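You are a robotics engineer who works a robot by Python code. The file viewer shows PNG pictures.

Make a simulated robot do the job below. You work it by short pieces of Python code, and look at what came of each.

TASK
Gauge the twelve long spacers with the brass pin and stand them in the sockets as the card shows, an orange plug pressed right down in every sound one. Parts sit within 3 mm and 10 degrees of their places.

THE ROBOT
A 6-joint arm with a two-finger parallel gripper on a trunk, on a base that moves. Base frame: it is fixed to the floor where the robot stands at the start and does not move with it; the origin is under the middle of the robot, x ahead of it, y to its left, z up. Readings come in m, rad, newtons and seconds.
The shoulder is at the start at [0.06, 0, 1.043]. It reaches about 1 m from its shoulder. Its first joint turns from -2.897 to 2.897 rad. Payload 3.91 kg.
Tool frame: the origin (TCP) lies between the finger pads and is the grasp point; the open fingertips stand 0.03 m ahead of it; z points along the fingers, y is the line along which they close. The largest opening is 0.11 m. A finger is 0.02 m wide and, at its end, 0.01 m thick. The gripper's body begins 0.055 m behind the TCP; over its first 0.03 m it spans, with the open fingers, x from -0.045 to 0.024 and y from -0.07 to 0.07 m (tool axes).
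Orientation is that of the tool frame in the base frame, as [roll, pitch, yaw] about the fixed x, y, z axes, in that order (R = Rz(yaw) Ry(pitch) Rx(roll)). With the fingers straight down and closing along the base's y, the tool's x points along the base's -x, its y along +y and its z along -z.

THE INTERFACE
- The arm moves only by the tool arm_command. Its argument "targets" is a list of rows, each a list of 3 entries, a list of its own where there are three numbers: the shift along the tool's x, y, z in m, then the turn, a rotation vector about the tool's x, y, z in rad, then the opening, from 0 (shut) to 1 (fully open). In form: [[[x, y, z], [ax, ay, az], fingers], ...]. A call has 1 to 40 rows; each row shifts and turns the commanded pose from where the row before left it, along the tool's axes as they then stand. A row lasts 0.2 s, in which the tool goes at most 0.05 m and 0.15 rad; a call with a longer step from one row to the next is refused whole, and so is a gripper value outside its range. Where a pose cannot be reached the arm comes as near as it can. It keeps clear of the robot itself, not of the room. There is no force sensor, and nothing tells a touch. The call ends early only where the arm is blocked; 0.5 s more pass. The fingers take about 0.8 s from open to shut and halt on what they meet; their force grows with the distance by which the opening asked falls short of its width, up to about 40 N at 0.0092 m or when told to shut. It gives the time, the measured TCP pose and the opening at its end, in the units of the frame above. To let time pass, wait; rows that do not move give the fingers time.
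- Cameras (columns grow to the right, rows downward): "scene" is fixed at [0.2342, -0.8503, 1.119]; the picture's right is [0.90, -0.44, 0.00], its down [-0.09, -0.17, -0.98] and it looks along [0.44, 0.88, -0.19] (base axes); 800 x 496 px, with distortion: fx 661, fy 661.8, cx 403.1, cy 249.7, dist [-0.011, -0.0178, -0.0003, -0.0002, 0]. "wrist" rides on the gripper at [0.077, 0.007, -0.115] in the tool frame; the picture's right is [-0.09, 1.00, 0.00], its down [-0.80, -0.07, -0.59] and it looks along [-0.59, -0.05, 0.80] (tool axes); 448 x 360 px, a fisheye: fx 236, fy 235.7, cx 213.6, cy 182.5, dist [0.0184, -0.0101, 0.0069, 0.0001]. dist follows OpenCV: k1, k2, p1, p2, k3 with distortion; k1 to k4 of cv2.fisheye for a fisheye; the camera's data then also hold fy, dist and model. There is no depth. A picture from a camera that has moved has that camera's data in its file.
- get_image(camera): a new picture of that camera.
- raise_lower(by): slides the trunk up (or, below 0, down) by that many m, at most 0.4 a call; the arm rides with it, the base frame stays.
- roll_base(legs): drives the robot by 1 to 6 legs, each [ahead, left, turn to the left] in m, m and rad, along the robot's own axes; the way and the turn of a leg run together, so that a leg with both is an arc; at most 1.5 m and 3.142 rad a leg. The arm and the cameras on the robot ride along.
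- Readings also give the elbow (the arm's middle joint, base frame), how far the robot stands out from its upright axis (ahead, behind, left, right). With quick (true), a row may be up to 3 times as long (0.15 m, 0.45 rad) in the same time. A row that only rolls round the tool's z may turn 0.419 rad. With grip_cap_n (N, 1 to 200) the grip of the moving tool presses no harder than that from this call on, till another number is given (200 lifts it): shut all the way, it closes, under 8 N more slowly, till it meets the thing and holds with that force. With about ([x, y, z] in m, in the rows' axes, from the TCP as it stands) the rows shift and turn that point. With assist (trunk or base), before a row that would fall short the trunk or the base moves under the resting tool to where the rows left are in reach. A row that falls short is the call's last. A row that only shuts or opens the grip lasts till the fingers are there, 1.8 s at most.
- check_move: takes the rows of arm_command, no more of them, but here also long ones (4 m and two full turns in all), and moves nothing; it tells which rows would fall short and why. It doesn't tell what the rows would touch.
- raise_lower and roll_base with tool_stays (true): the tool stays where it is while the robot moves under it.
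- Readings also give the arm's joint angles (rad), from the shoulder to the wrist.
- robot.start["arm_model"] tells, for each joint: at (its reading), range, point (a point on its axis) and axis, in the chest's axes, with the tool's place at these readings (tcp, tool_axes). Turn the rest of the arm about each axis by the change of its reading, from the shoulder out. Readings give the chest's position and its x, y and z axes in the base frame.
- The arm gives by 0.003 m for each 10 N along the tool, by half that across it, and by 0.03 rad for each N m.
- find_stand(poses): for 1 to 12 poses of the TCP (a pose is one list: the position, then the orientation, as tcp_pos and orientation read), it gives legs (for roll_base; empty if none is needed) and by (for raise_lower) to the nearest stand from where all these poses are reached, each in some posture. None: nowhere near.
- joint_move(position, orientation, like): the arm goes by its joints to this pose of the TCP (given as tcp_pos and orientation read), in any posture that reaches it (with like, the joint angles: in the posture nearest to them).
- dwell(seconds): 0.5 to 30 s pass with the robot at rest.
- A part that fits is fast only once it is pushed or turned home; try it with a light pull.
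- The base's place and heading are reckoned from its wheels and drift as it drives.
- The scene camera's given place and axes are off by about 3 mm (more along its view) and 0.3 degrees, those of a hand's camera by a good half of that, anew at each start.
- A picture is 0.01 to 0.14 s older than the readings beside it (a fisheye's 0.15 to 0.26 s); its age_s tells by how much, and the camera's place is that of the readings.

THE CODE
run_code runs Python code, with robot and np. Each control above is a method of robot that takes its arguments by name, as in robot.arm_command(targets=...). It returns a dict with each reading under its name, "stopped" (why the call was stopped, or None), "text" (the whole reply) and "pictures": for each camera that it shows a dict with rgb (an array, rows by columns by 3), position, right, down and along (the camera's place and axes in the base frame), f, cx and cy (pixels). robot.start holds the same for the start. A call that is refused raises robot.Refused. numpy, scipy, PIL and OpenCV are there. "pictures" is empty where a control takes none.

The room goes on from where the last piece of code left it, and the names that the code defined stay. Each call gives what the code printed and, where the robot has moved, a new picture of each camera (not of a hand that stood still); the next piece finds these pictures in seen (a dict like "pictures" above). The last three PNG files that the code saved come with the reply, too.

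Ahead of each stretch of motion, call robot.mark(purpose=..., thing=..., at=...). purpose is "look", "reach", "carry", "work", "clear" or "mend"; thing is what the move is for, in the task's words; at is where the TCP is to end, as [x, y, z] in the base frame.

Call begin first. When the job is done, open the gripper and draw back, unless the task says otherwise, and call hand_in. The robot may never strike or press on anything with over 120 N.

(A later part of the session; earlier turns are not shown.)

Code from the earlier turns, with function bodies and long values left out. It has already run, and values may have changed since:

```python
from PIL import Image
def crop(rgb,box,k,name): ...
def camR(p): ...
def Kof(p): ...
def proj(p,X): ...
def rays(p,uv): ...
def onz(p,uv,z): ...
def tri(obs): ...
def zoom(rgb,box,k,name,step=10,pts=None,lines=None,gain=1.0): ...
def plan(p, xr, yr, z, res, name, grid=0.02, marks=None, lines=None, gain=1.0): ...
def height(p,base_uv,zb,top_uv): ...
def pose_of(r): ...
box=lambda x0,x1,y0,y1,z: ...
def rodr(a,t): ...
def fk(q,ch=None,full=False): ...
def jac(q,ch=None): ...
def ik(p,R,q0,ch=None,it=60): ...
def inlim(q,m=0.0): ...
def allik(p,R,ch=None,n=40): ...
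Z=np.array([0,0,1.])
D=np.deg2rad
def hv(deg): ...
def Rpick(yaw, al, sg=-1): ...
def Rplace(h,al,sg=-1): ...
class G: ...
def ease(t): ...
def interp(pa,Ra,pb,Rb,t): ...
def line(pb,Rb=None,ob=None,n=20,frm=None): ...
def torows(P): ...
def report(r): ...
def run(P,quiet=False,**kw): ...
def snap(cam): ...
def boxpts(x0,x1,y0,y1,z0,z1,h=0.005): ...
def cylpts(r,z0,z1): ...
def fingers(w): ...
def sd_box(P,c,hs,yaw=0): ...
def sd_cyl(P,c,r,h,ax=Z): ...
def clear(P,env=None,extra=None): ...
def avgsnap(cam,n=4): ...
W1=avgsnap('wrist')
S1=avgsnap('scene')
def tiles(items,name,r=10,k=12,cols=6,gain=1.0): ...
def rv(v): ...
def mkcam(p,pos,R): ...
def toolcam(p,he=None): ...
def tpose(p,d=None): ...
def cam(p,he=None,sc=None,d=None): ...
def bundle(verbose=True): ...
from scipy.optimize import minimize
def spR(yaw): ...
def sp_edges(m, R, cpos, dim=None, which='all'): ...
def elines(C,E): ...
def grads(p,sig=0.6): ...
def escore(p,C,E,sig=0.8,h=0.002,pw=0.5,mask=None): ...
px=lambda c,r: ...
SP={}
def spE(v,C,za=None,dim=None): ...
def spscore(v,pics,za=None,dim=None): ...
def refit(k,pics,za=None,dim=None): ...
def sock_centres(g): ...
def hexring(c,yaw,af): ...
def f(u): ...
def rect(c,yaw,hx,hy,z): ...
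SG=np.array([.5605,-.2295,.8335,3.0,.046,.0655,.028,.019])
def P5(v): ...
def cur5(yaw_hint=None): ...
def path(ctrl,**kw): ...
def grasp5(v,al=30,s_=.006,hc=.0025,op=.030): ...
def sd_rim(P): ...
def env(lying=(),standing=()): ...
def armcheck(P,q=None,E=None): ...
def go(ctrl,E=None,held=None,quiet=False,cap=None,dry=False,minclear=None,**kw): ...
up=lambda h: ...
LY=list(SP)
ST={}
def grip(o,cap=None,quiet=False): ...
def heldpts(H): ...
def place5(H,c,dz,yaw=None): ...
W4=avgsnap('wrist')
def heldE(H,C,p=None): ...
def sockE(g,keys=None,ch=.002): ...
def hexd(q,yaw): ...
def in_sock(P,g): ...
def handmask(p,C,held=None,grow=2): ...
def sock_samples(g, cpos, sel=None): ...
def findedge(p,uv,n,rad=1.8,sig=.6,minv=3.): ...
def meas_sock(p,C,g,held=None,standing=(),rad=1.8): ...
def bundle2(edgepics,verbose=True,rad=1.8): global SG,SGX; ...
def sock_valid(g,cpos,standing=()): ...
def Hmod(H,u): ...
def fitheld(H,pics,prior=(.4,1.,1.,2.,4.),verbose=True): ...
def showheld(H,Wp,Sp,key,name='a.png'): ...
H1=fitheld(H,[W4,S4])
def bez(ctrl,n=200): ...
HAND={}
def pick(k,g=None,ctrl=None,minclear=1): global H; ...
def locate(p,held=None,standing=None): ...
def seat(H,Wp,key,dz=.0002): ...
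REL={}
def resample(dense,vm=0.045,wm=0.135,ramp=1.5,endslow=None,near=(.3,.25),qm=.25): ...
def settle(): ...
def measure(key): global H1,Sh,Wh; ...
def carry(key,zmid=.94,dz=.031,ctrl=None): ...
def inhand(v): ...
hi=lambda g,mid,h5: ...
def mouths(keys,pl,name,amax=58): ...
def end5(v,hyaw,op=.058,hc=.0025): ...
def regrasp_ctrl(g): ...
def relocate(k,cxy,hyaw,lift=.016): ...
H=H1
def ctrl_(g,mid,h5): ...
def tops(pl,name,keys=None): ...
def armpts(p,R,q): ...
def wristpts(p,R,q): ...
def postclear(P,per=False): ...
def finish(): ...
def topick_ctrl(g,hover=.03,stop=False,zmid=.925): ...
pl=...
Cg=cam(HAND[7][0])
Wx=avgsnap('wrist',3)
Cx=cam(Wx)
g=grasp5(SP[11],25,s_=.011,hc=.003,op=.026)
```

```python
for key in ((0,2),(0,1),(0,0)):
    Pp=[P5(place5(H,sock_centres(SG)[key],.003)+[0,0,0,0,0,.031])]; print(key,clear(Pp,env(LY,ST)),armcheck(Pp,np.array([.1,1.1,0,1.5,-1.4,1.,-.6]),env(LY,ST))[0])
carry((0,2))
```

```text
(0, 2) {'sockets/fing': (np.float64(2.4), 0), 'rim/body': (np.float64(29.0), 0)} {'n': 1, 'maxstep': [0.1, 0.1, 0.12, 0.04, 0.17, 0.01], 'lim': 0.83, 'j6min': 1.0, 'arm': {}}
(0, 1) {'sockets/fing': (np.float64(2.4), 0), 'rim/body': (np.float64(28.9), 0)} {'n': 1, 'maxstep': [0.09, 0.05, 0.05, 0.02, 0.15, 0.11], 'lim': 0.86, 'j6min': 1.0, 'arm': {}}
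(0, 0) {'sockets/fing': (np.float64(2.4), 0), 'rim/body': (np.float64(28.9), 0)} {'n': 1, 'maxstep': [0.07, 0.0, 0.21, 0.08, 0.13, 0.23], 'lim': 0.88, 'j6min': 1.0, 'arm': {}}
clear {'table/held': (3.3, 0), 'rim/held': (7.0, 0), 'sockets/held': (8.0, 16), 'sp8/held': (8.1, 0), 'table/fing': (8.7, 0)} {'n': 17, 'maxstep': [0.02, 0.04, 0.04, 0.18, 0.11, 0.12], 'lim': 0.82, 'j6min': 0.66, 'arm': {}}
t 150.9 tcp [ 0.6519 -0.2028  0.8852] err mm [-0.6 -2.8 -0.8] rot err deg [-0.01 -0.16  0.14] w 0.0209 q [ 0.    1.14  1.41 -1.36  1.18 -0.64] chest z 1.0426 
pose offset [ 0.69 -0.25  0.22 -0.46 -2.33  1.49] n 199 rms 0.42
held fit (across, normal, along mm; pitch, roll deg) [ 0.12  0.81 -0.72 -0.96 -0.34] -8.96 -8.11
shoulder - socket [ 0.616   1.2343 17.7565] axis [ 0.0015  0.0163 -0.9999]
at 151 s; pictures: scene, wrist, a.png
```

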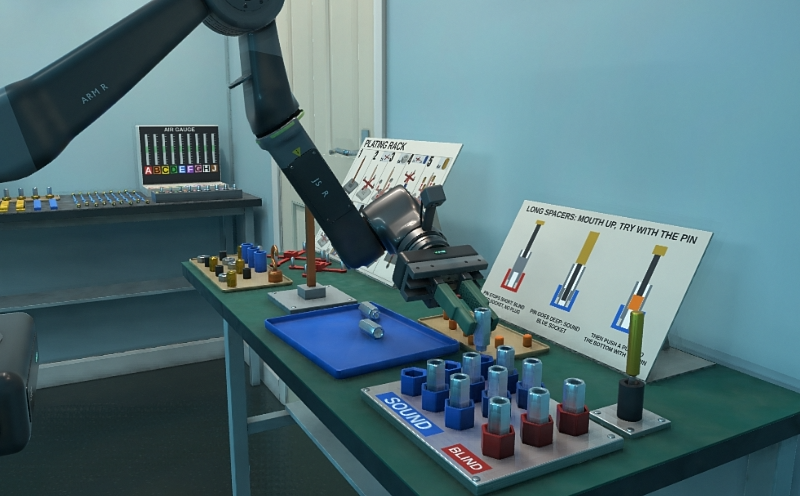

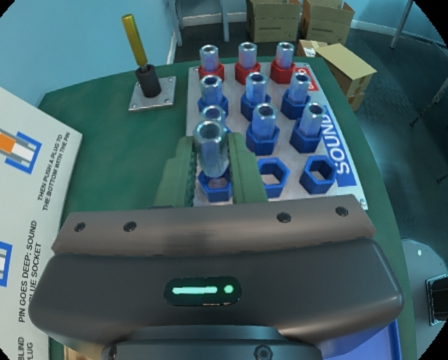

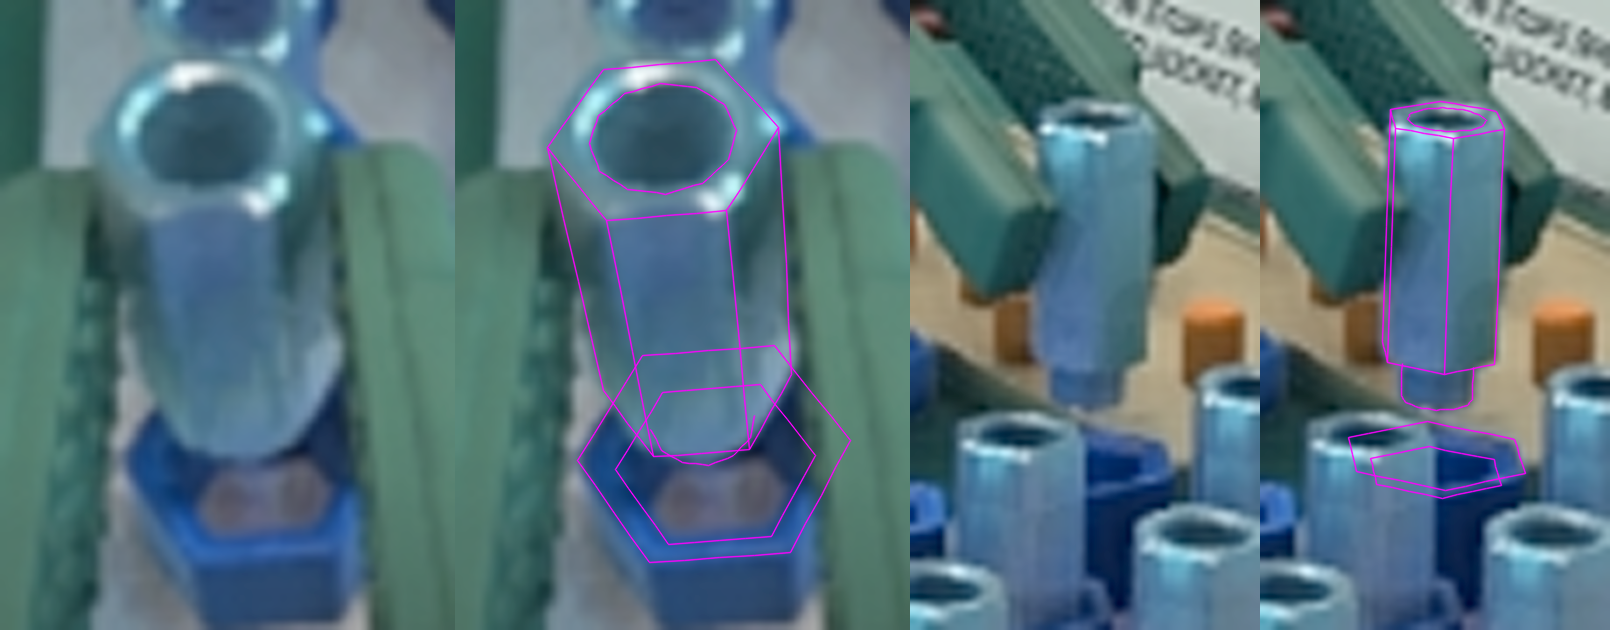

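```python
def finish(dz=-.0003):
    key=G.key; seat(H1,Wh,key,dz)
    robot.mark(purpose='clear',thing='long spacer',at=G.cp.tolist())
    grip(.031,quiet=True); ST[key]=G.k
    Wr=avgsnap('wrist',2);Sr=avgsnap('scene',2); Wr['d']=Sr['d']=Wh['d']; REL[key]=(Wr,Sr); showheld(H1,Wr,Sr,key,'r.png')
finish(.0015)
pick(8)
carry((0,1))
```

```text
move mm [ -0.6  -1.1 -30.5]
t 152.7 tcp [ 0.6523 -0.2024  0.855 ] err mm [ 0.4 -1.3 -0.6] rot err deg [-0.12 -0.12 -0.02] w 0.0209 q [ 0.01  1.2   1.4  -1.38  1.17 -0.6 ] chest z 1.0426 
clear {'table/fing': (3.5, 16), 'sockets/fing': (4.1, 0), 'standing/fing': (4.7, 0)} {'n': 17, 'maxstep': [0.03, 0.08, 0.03, 0.17, 0.07, 0.13], 'lim': 0.84, 'j6min': 0.95, 'arm': {}}
t 157.2 tcp [ 0.6056 -0.033   0.8383] err mm [-0.5 -1.3  0.8] rot err deg [0.08 0.03 0.28] w 0.0308 q [ 0.14  1.02  1.23  0.58  1.09 -2.12] chest z 1.0426 
t 158.4 tcp [ 0.6058 -0.0335  0.8382] err mm [-0.3 -1.8  0.7] rot err deg [ 0.2  -0.02  0.3 ] w 0.0207 q [ 0.15  1.02  1.23  0.59  1.09 -2.12] chest z 1.0426 
clear {'table/held': (3.3, 0), 'sockets/held': (8.0, 15), 'table/fing': (8.2, 0)} {'n': 16, 'maxstep': [0.03, 0.08, 0.04, 0.18, 0.05, 0.14], 'lim': 0.88, 'j6min': 0.93, 'arm': {}}
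t 161.9 tcp [ 0.6052 -0.2047  0.8939] err mm [-1.3 -1.6  0.1] rot err deg [-0.09  0.1   0.02] w 0.0207 q [ 0.02  1.04  1.58 -1.34  1.08 -0.6 ] chest z 1.0426 
pose offset [-0.18 -0.42  0.17  1.11 -0.25 -0.11] n 172 rms 0.5
held fit (across, normal, along mm; pitch, roll deg) [ 0.14  0.41  0.19 -0.61 -1.28] -8.64 -8.25
shoulder - socket [-0.3555  0.4667 16.7539] axis [-0.0003  0.0117 -0.9999]
at 162 s; pictures: scene, wrist, r.png, g.png, a.png
```

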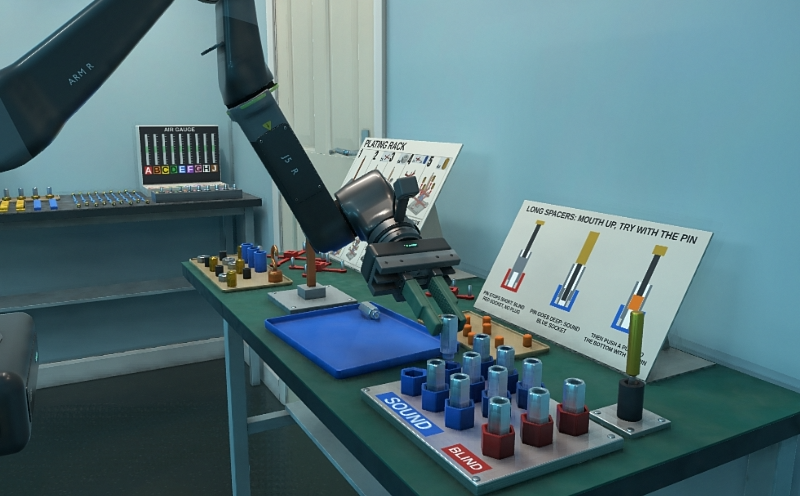

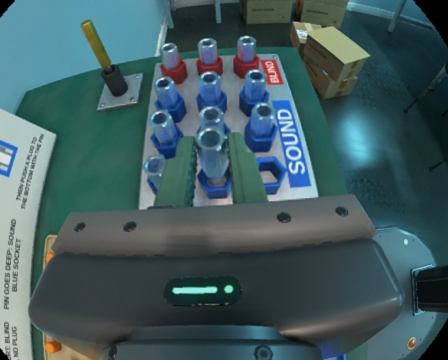

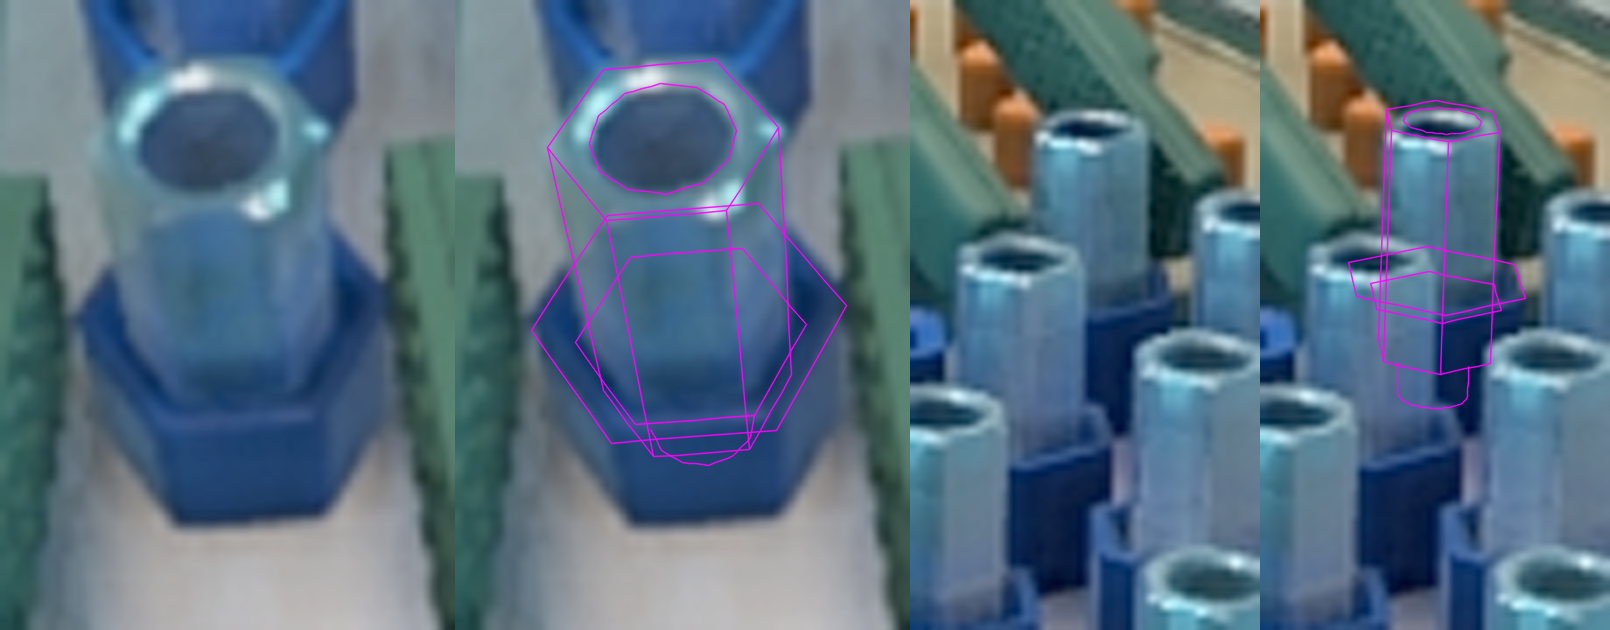

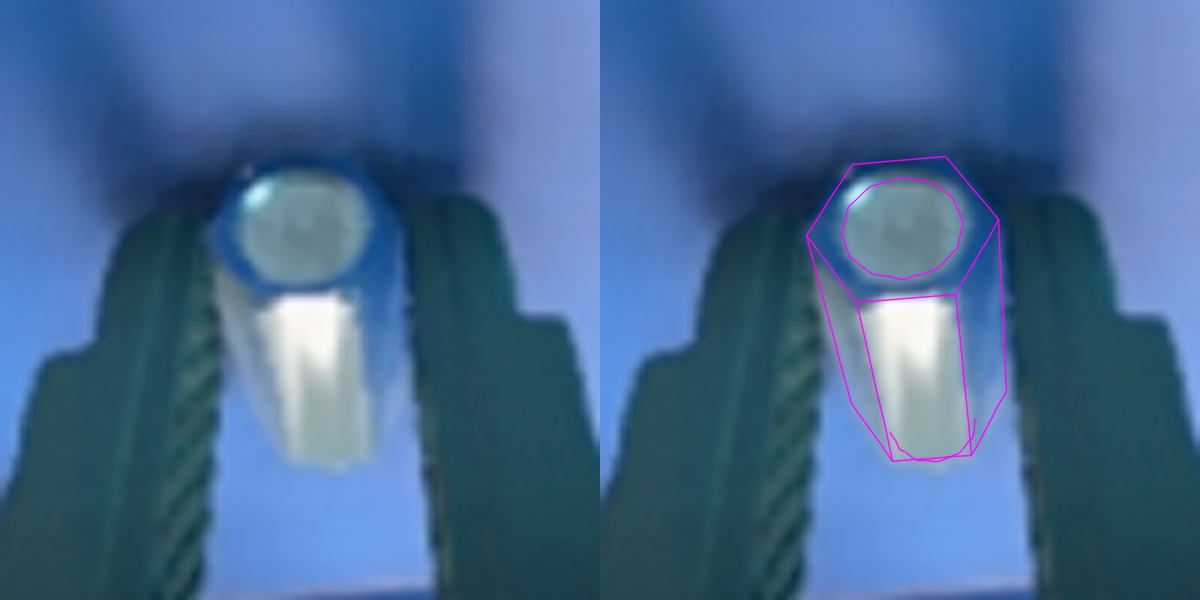

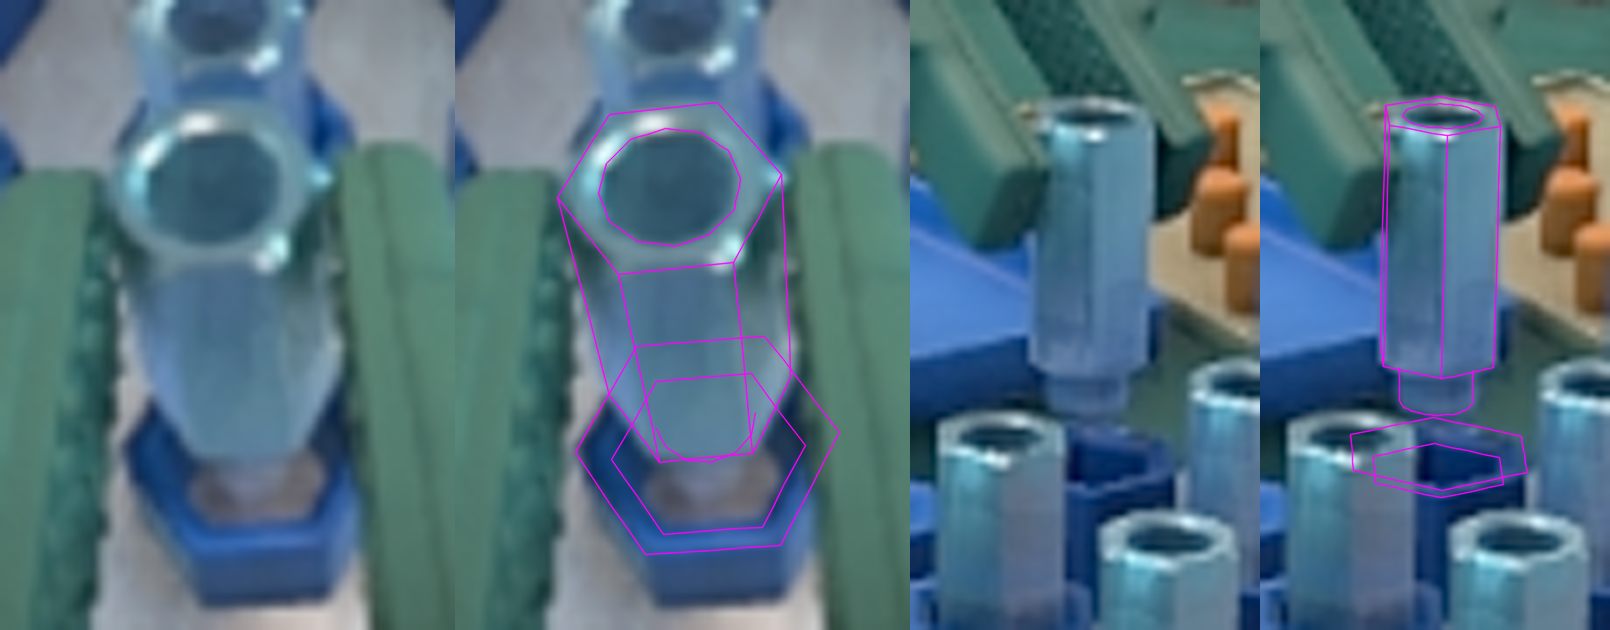

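```python
finish()
g=end5(SP[10],SP[10][2]+90,op=.057)
ctrl=topick_ctrl(g,zmid=.93); ctrl[0][5]=.034
P=go(ctrl,env([],ST),dry=True); print(postclear(P,True)[:,-10:])
```

```text
move mm [  0.4  -0.4 -31.3]
t 163.7 tcp [ 0.6073 -0.2059  0.8645] err mm [ 0.4 -2.4  2. ] rot err deg [-0.1   0.19 -0.07] w 0.0207 q [ 0.03  1.1   1.56 -1.37  1.07 -0.55] chest z 1.0426 
clear {'rim/fing': (3.4, 18), 'table/fing': (3.5, 18), 'standing/fing': (4.7, 0), 'sockets/fing': (9.2, 0)} {'n': 19, 'maxstep': [0.04, 0.04, 0.09, 0.2, 0.12, 0.14], 'lim': 0.53, 'j6min': 0.87, 'arm': {'post': 19}}
[[128. 126. 121. 110.  94.  71.  42.  31.  29.  29.]
 [157. 148. 138. 124. 105.  84.  68.  66.  66.  66.]]
at 164 s; pictures: scene, wrist, r.png
```

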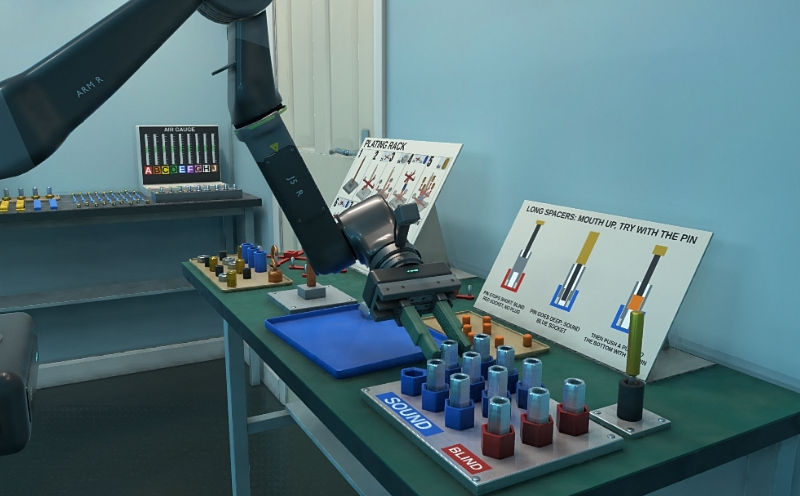

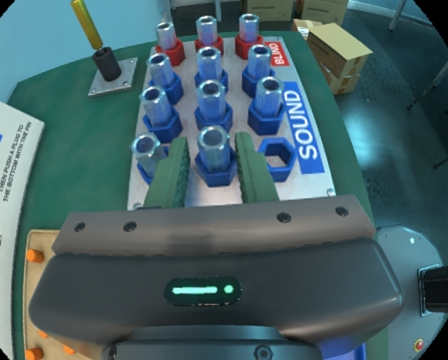

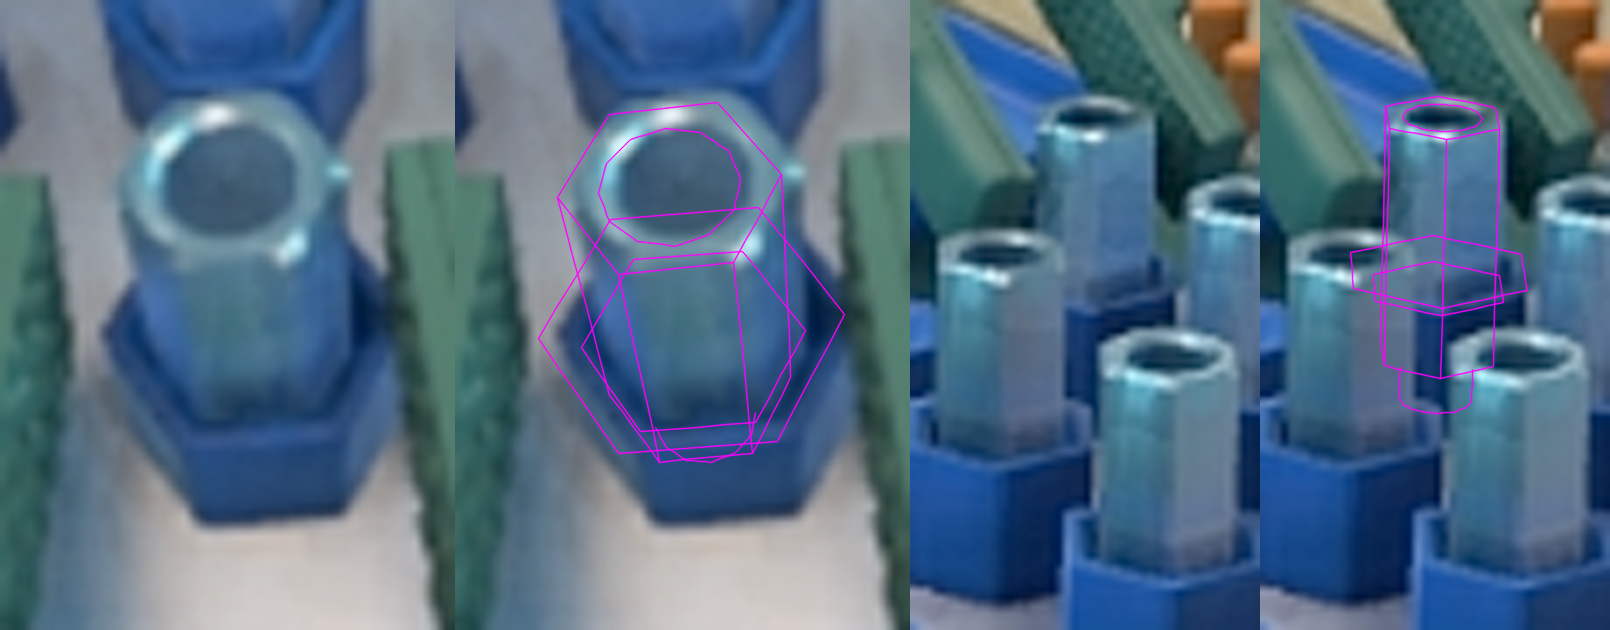

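```python
Wr=REL[(0,1)][0]; locate(Wr)
settle(); report(G.last); Wx=avgsnap('wrist',3); locate(Wx); Sx=avgsnap('scene',2); Sx['d']=Wx['d']; showheld(H1,Wx,Sx,(0,1))
for c,R,r in G.log[-6:]:
    p,Rm=fk(np.array(r['joint angles']),np.array([0,0,r['chest position'][2]])); print(np.round((p-c)*1000,1),np.round((np.array(r['tcp_pos'])-c)*1000,1),r['robot x, y, heading'],r['trunk travel left (down, up)'])
```

```text
pose offset [ 1.76 -0.26 -0.03 -1.79 -2.52 -2.1 ] n 175 rms 0.48
t 164.9 tcp [ 0.6076 -0.2061  0.8616] err mm [ 0.7 -2.6 -0.9] rot err deg [-0.48 -0.15 -0.09] w 0.0311 q [ 0.03  1.1   1.56 -1.38  1.08 -0.54] chest z 1.0426 
pose offset [ 1.33 -0.4   0.15 -1.59 -3.91 -2.4 ] n 172 rms 0.45
[-2.4 -1.5 -0.3] [ 0.4 -0.4 -0.4] [-0.0017, -0.004, 0.002] [-0.458, 0.082]
[-1.6 -2.2  2.2] [-0.5 -1.3  0.8] [-0.0017, -0.004, 0.002] [-0.458, 0.082]
[-1.3 -2.6  1.8] [-0.3 -1.8  0.7] [-0.0017, -0.004, 0.002] [-0.458, 0.082]
[-1.8 -2.1  2.2] [-1.3 -1.6  0.1] [-0.0017, -0.004, 0.002] [-0.458, 0.082]
[-2.  -3.3  1.5] [ 0.4 -2.4  2. ] [-0.0017, -0.004, 0.002] [-0.458, 0.082]
[-1.2 -2.2  0.2] [ 0.8 -2.6 -1. ] [-0.0017, -0.004, 0.002] [-0.458, 0.082]
at 165 s; pictures: scene, wrist, a.png
```

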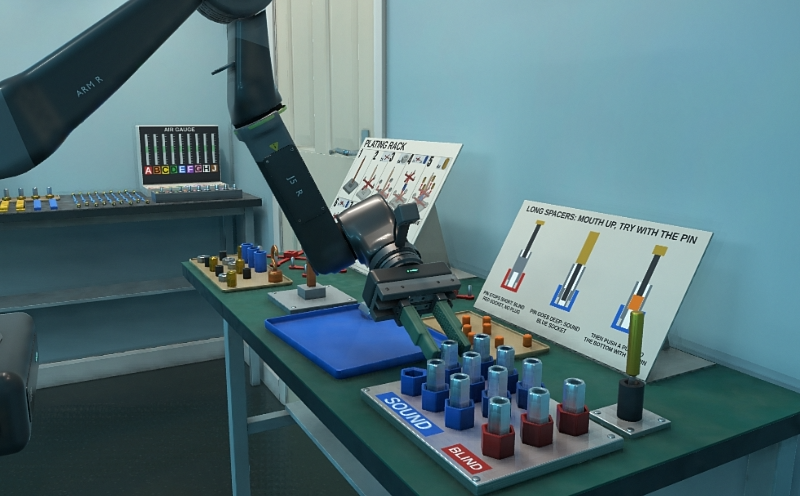

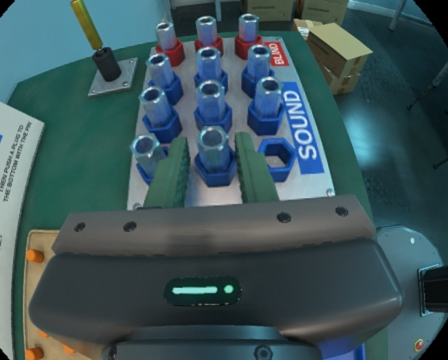

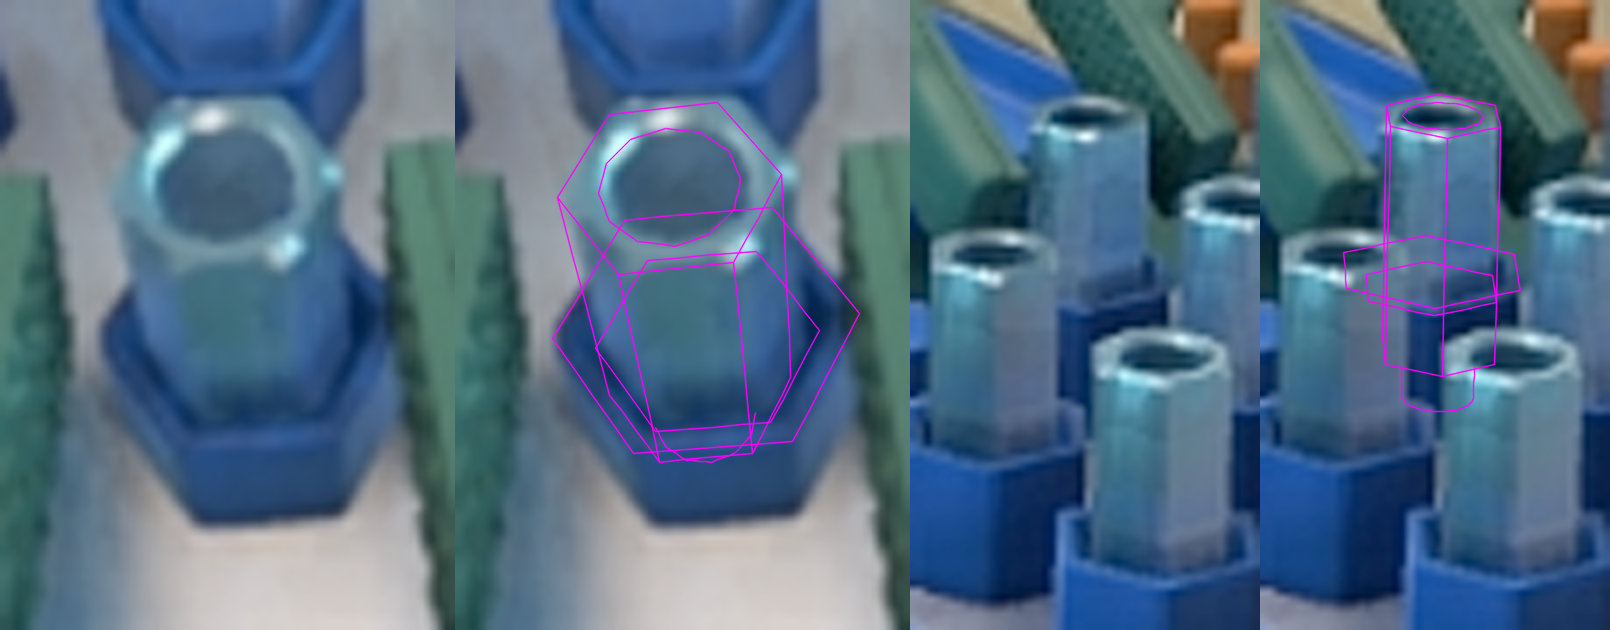

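```python
robot.mark(purpose='reach',thing='long spacer near the plating post',at=P5(g)[0].tolist())
go(ctrl,env([],ST),minclear=1)
Wx=avgsnap('wrist',2);Cx=cam(Wx); v=refit(10,[(Wx,Cx,1)]); print((v-SP[10])*[1000,1000,1])
zoom(Wx['rgb'],(130,90,300,210),7,'a.png',lines=elines(Cx,spE(SP[10],Cx)))
grip(0,30); assert .048<G.last['width']<.051
relocate(10,(.622,-.02),18)
Wx=avgsnap('wrist',2);Cx=cam(Wx); v=refit(10,[(Wx,Cx,1)]); print((v-SP[10])*[1000,1000,1])
zoom(Wx['rgb'],(130,90,300,210),7,'b.png',lines=elines(Cx,spE(SP[10],Cx)))
P=go(regrasp_ctrl(grasp5(SP[10])),env(LY,ST),dry=True); print(postclear(P))
```

```text
clear {'rim/fing': (3.4, 18), 'table/fing': (3.5, 18), 'standing/fing': (4.7, 0), 'sockets/fing': (9.2, 0)} {'n': 19, 'maxstep': [0.04, 0.04, 0.09, 0.2, 0.12, 0.14], 'lim': 0.53, 'j6min': 0.87, 'arm': {'post': 19}}
t 169.1 tcp [0.6392 0.0707 0.8343] err mm [ 0.4 -1.6 -2.2] rot err deg [-0.38  0.06  0.1 ] w 0.056 q [-0.23  1.01  1.27 -0.01  0.86  0.24] chest z 1.0426 
[-0.1359 -0.1603 -0.3968]
t 170.4 tcp [0.6397 0.0698 0.8347] err mm [ 0.9 -2.5 -1.8] rot err deg [0.09 0.17 0.04] w 0.0498 q [-0.23  1.01  1.27  0.    0.86  0.23] chest z 1.0426 
{'table/fing': (np.float64(3.8), 5), 'rim/fing': (np.float64(9.0), 0), 'rim/held': (np.float64(15.6), 0)} {'n': 6, 'maxstep': [0.06, 0.02, 0.03, 0.0, 0.01, 0.17], 'lim': 1.05, 'j6min': 0.82, 'arm': {'post': 22}}
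t 172.0 tcp [ 0.6224 -0.0229  0.8353] err mm [ 0.4 -2.9 -1.5] rot err deg [-0.31 -0.28  0.02] w 0.0498 q [-0.08  0.97  1.35 -0.01  0.81 -0.23] chest z 1.0426 
[-0.3703  0.1646 -0.3775]
clear {'sp10/fing': (3.0, 0), 'table/fing': (3.5, 16), 'post/body': (8.9, 16)} {'n': 17, 'maxstep': [0.02, 0.04, 0.04, 0.12, 0.08, 0.23], 'lim': 0.8, 'j6min': 0.51, 'arm': {'post': 21}}
[29. 14.]
at 173 s; pictures: scene, wrist, a.png, b.png
```

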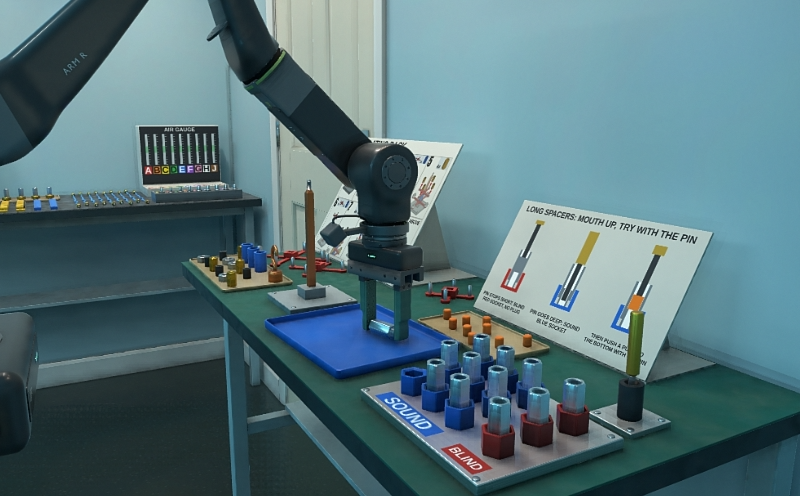

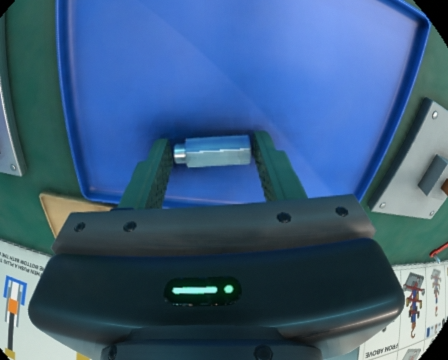

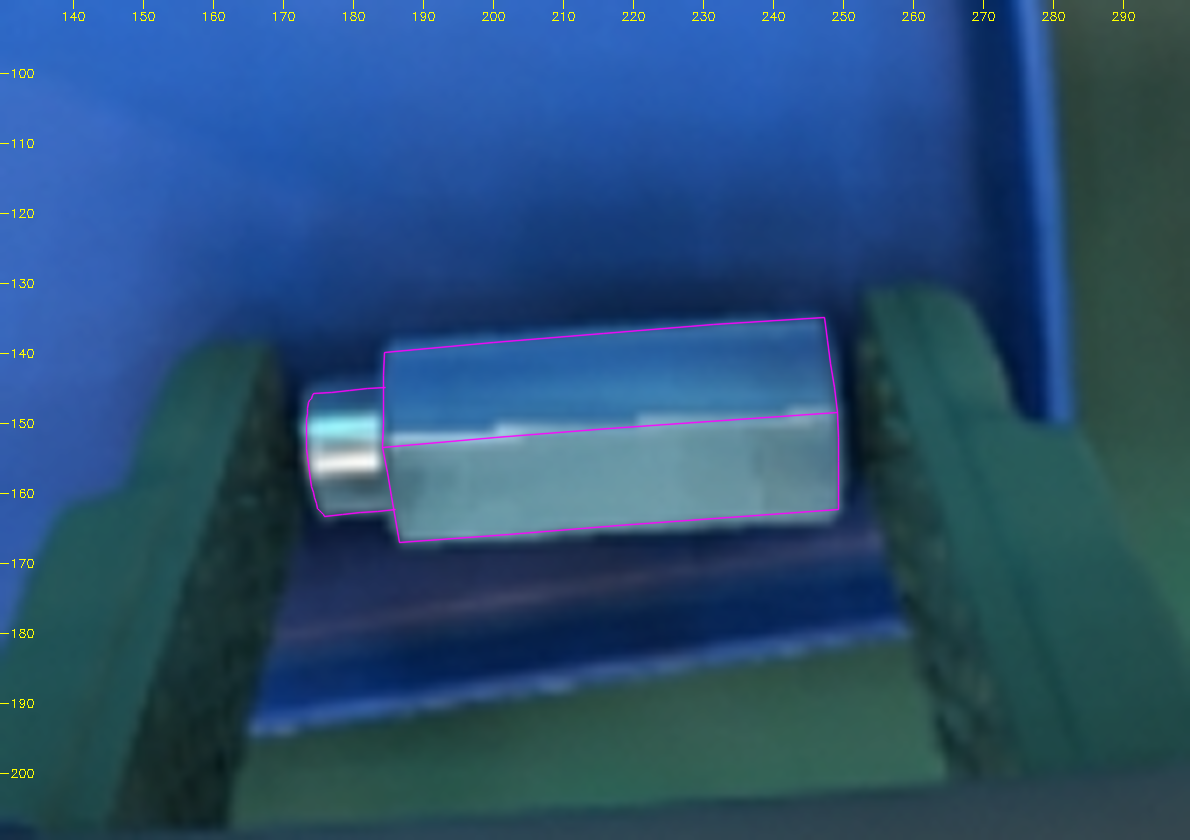

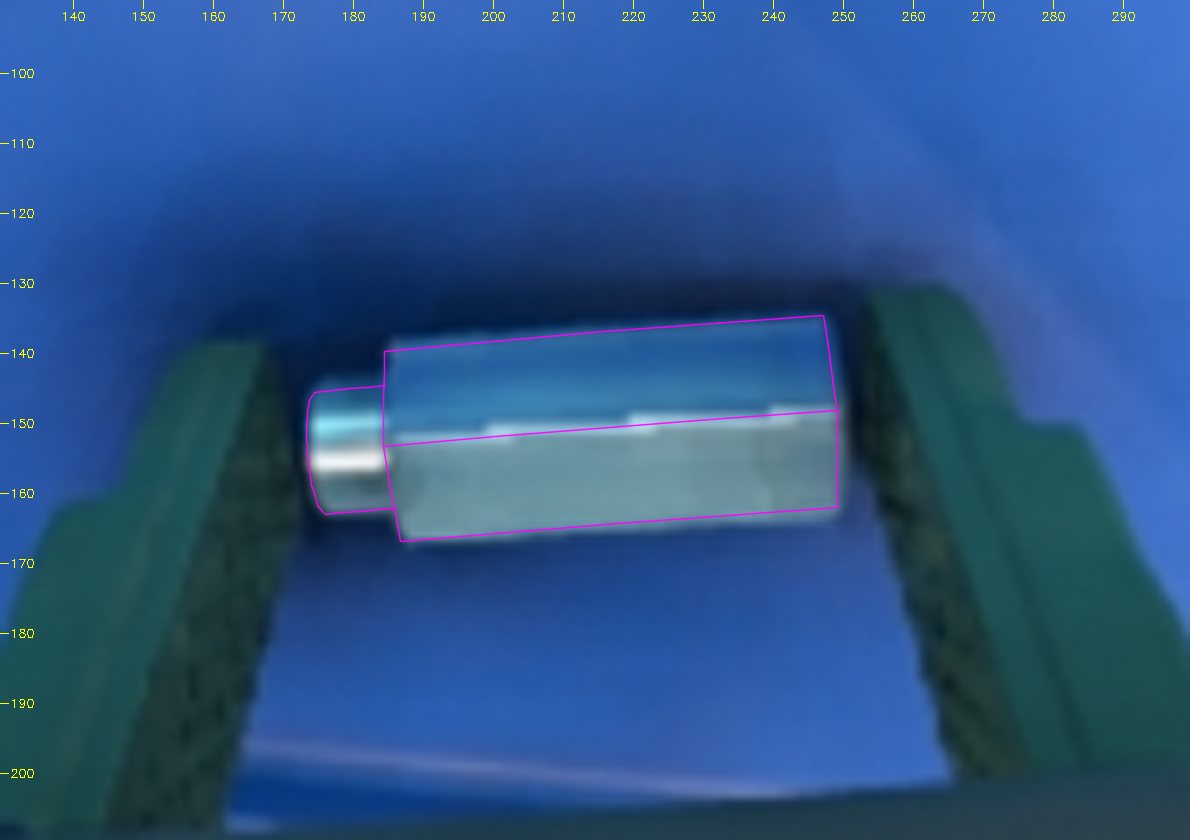

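```python
g=grasp5(SP[10],22,s_=.005); P=go(regrasp_ctrl(g),env(LY,ST),dry=True); pc=postclear(P); print(pc); assert pc.min()>20
pick(10,g=g,ctrl=regrasp_ctrl(g))
key=(0,0); h5=place5(H,sock_centres(SG)[key],.031); g=cur5(); mid=(g+h5)/2; mid[2]=.94
P=go([g+up(.07),mid,h5+up(.04),h5],dry=True); pc=postclear(P+[P5(h5-up(.031))]); print(pc); assert pc.min()>15
Pp=[P5(h5-up(.031)+[0,0,0,0,0,.031])]; print(clear(Pp,env(LY,ST)),armcheck(P+Pp,E=env(LY,ST))[0])
carry(key)
```

```text
clear {'sp10/fing': (3.0, 0), 'table/fing': (3.5, 15)} {'n': 16, 'maxstep': [0.02, 0.04, 0.03, 0.08, 0.05, 0.21], 'lim': 1.02, 'j6min': 0.6, 'arm': {'post': 25}}
[26. 30.]
clear {'table/fing': (3.5, 15)} {'n': 16, 'maxstep': [0.02, 0.04, 0.03, 0.08, 0.05, 0.21], 'lim': 1.02, 'j6min': 0.6, 'arm': {'post': 25}}
t 176.5 tcp [ 0.6153 -0.0017  0.8375] err mm [-0.  -2.2 -0.6] rot err deg [-0.5   0.04 -0.02] w 0.0307 q [-0.23  0.98  1.52 -0.62  0.71  1.98] chest z 1.0426 
t 177.9 tcp [ 0.616  -0.0028  0.8371] err mm [ 0.7 -3.3 -1. ] rot err deg [-0.26 -0.12  0.02] w 0.0211 q [-0.23  0.98  1.53 -0.63  0.7   1.99] chest z 1.0426 
[27. 30.]
{'sockets/fing': (np.float64(5.0), 0), 'standing/fing': (np.float64(9.9), 0), 'rim/body': (np.float64(26.5), 0)} {'n': 29, 'maxstep': [0.04, 0.07, 0.09, 0.18, 0.09, 0.25], 'lim': 0.44, 'j6min': 0.7, 'arm': {'post': 25}}
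clear {'table/held': (3.4, 0), 'sockets/held': (8.0, 27), 'table/fing': (8.3, 0)} {'n': 28, 'maxstep': [0.04, 0.06, 0.09, 0.18, 0.09, 0.25], 'lim': 0.44, 'j6min': 0.7, 'arm': {'post': 25}}
t 183.9 tcp [ 0.5629 -0.2071  0.8906] err mm [ 2.4 -2.5  0.2] rot err deg [-0.22 -0.09  0.04] w 0.0211 q [ 0.02  1.05  1.73 -1.49  1.18 -0.39] chest z 1.0426 
pose offset [ 0.19 -0.38  0.75  1.05 -2.64 -2.09] n 134 rms 0.53
held fit (across, normal, along mm; pitch, roll deg) [-0.07  1.17 -0.54 -1.05 -1.33] -9.3 -8.23
shoulder - socket [ 0.222   1.586  18.0776] axis [ 0.0016  0.0193 -0.9998]
at 184 s; pictures: scene, wrist, g.png, a.png
```

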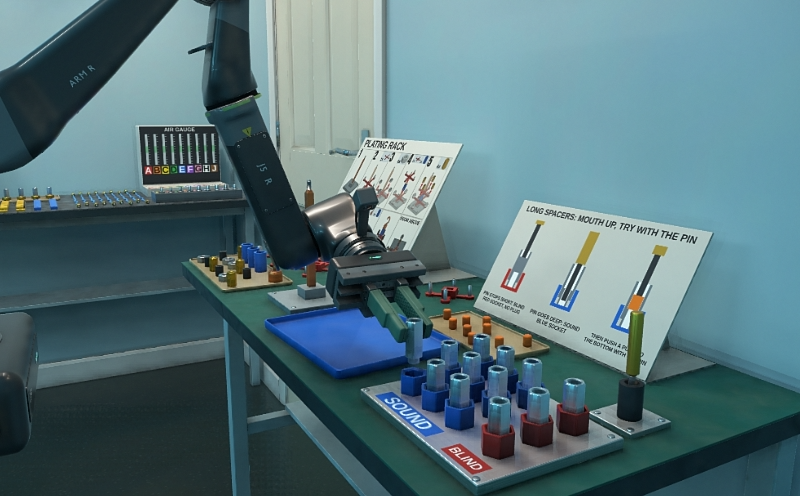

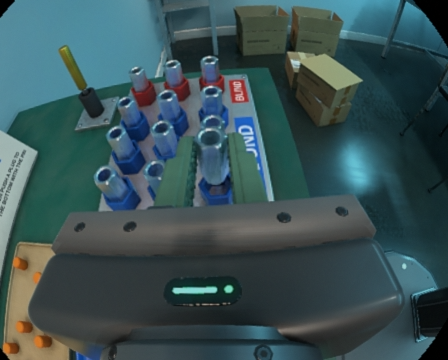

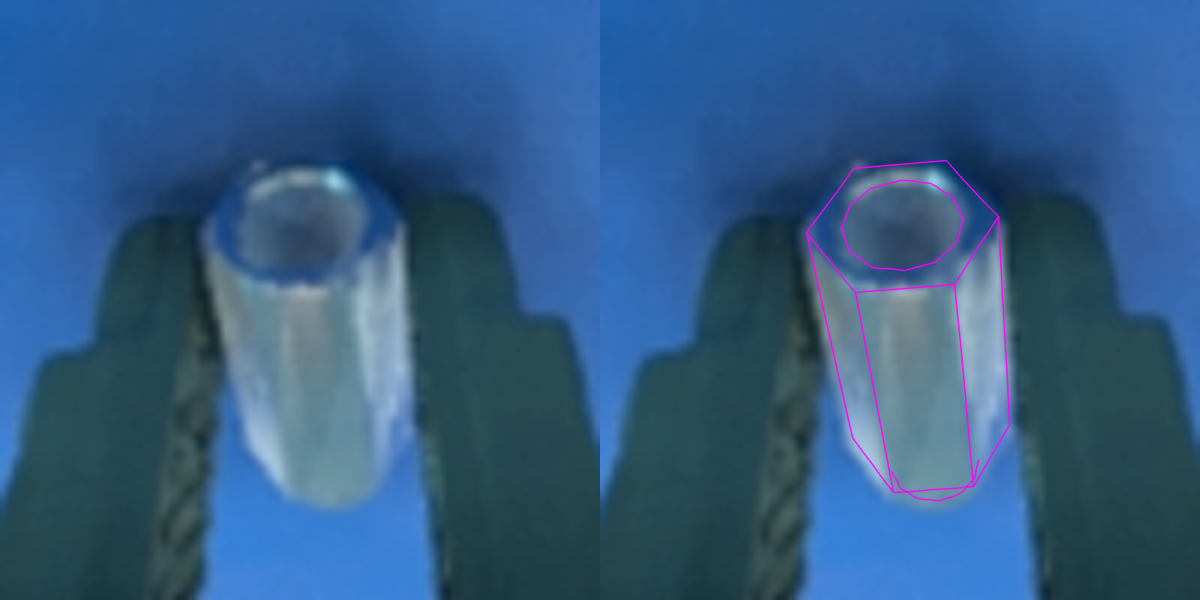

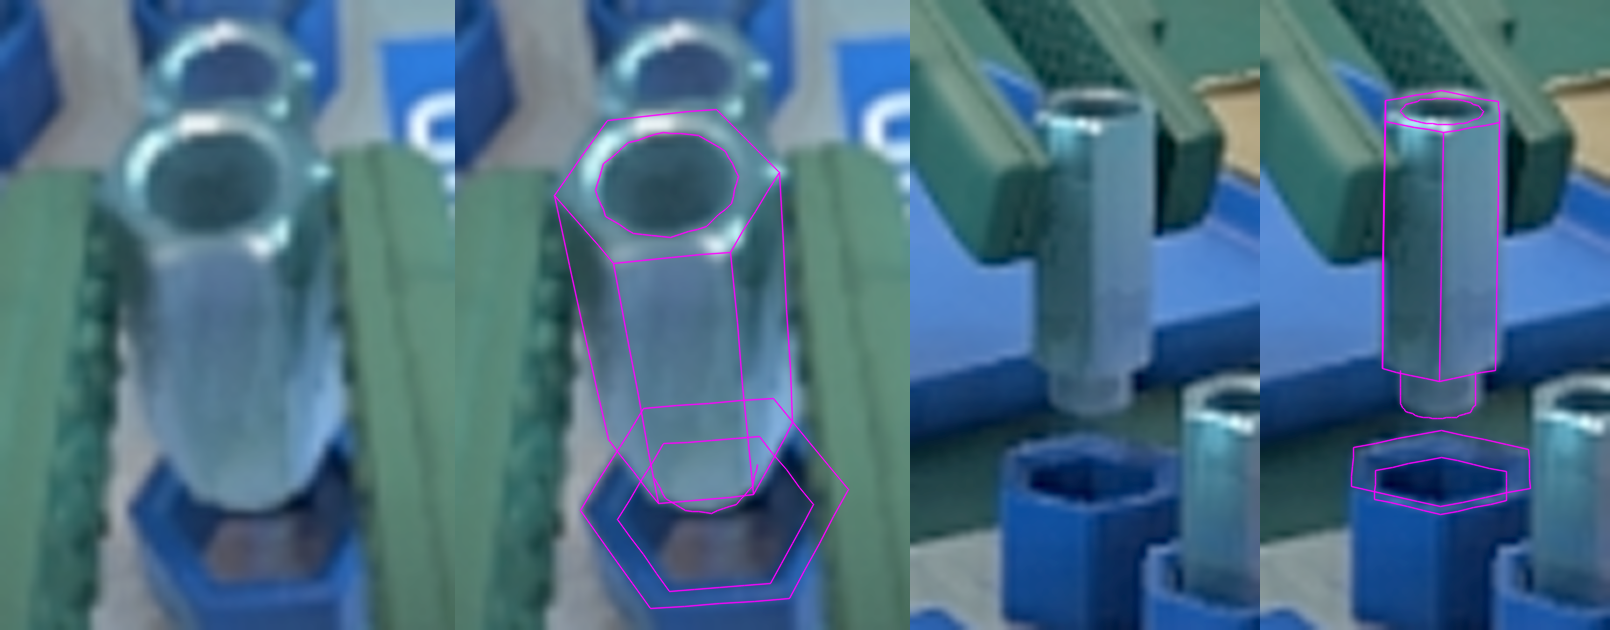

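```python
finish(.0002)
def cylE(c0,c1,r,cpos,caps=(True,True)):
    a=(c1-c0)/np.linalg.norm(c1-c0); v=cpos-c0; v=v-a*(v@a); d=np.linalg.norm(v); u=v/d; w=np.cross(a,u); dl=np.arccos(r/d); pt=lambda c,t:c+r*(u*np.cos(t)+w*np.sin(t))
    E=[(pt(c0,sg*dl),pt(c1,sg*dl),'s') for sg in(1,-1)]
    for c,sg,on in((c0,-1,caps[0]),(c1,1,caps[1])):
        if on:
            ts=np.linspace(-dl,dl,7) if (cpos-c)@a*sg<0 else np.linspace(dl,2*np.pi-dl,7)
            E+=[(pt(c,t0),pt(c,t1),'c') for t0,t1 in zip(ts[:-1],ts[1:])]
    return E
PIN=np.array([.7415,-.3765,.9135,.0065,.848,0,0]) # x y ztop r zbottom tiltx tilty
def pinE(v,C):
    top=np.array([v[0],v[1],v[2]]); a=np.array([v[5],v[6],1]); return cylE(top-a*(v[2]-v[4]),top,v[3],C['position'])
pp=[S1,W4,HAND[5][1],REL[(3,2)][0],HAND[2][-1],HAND[8][-1],HAND[11][-1]]
CC=[cam(p) for p in pp]; sc_=np.array([1,1,1,.4,1,15,15])*.001
def f(u):
    v=PIN+u*sc_; return -sum(np.divide(*escore(p,C,pinE(v,C),sig=G.sig)) for p,C in zip(pp,CC))
for G.sig in (2.,1.2,.8):
    o=minimize(f,np.zeros(7),method='Nelder-Mead',options=dict(initial_simplex=np.vstack([np.zeros(7),np.eye(7)*G.sig]),xatol=.02,fatol=1e-4,maxfev=1500)); PIN=PIN+o.x*sc_; print(PIN,o.fun)
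T=[]
for p,C in zip(pp,CC):
    u,v=proj(C,[PIN[0],PIN[1],.87])[0]; x0=int(np.clip(u-40,0,p['rgb'].shape[1]-80)); y0=int(max(0,v-60)); T.append(zoom(p['rgb'],(x0,y0,x0+80,y0+120),5,None,lines=elines(C,pinE(PIN,C)),step=0,gain=1.3))
T.append(np.zeros_like(T[0])); Image.fromarray(np.vstack([np.hstack(T[:4]),np.hstack(T[4:])])).save('a.png')
```

```text
move mm [ -0.2  -1.5 -32.1]
t 185.6 tcp [ 0.5591 -0.2076  0.858 ] err mm [-1.1 -1.6 -0.3] rot err deg [-0.16 -0.06 -0.12] w 0.0211 q [ 0.03  1.12  1.71 -1.51  1.18 -0.34] chest z 1.0426 
[ 0.7417 -0.3778  0.9202  0.0065  0.8548 -0.0037 -0.0031] -29.750280849726746
[ 0.7417 -0.3779  0.9204  0.0065  0.8547 -0.0034 -0.0036] -35.52036876145762
[ 0.7418 -0.3779  0.9204  0.0065  0.8547 -0.0013 -0.0044] -39.246029534396115
at 186 s; pictures: scene, wrist, r.png, a.png
```

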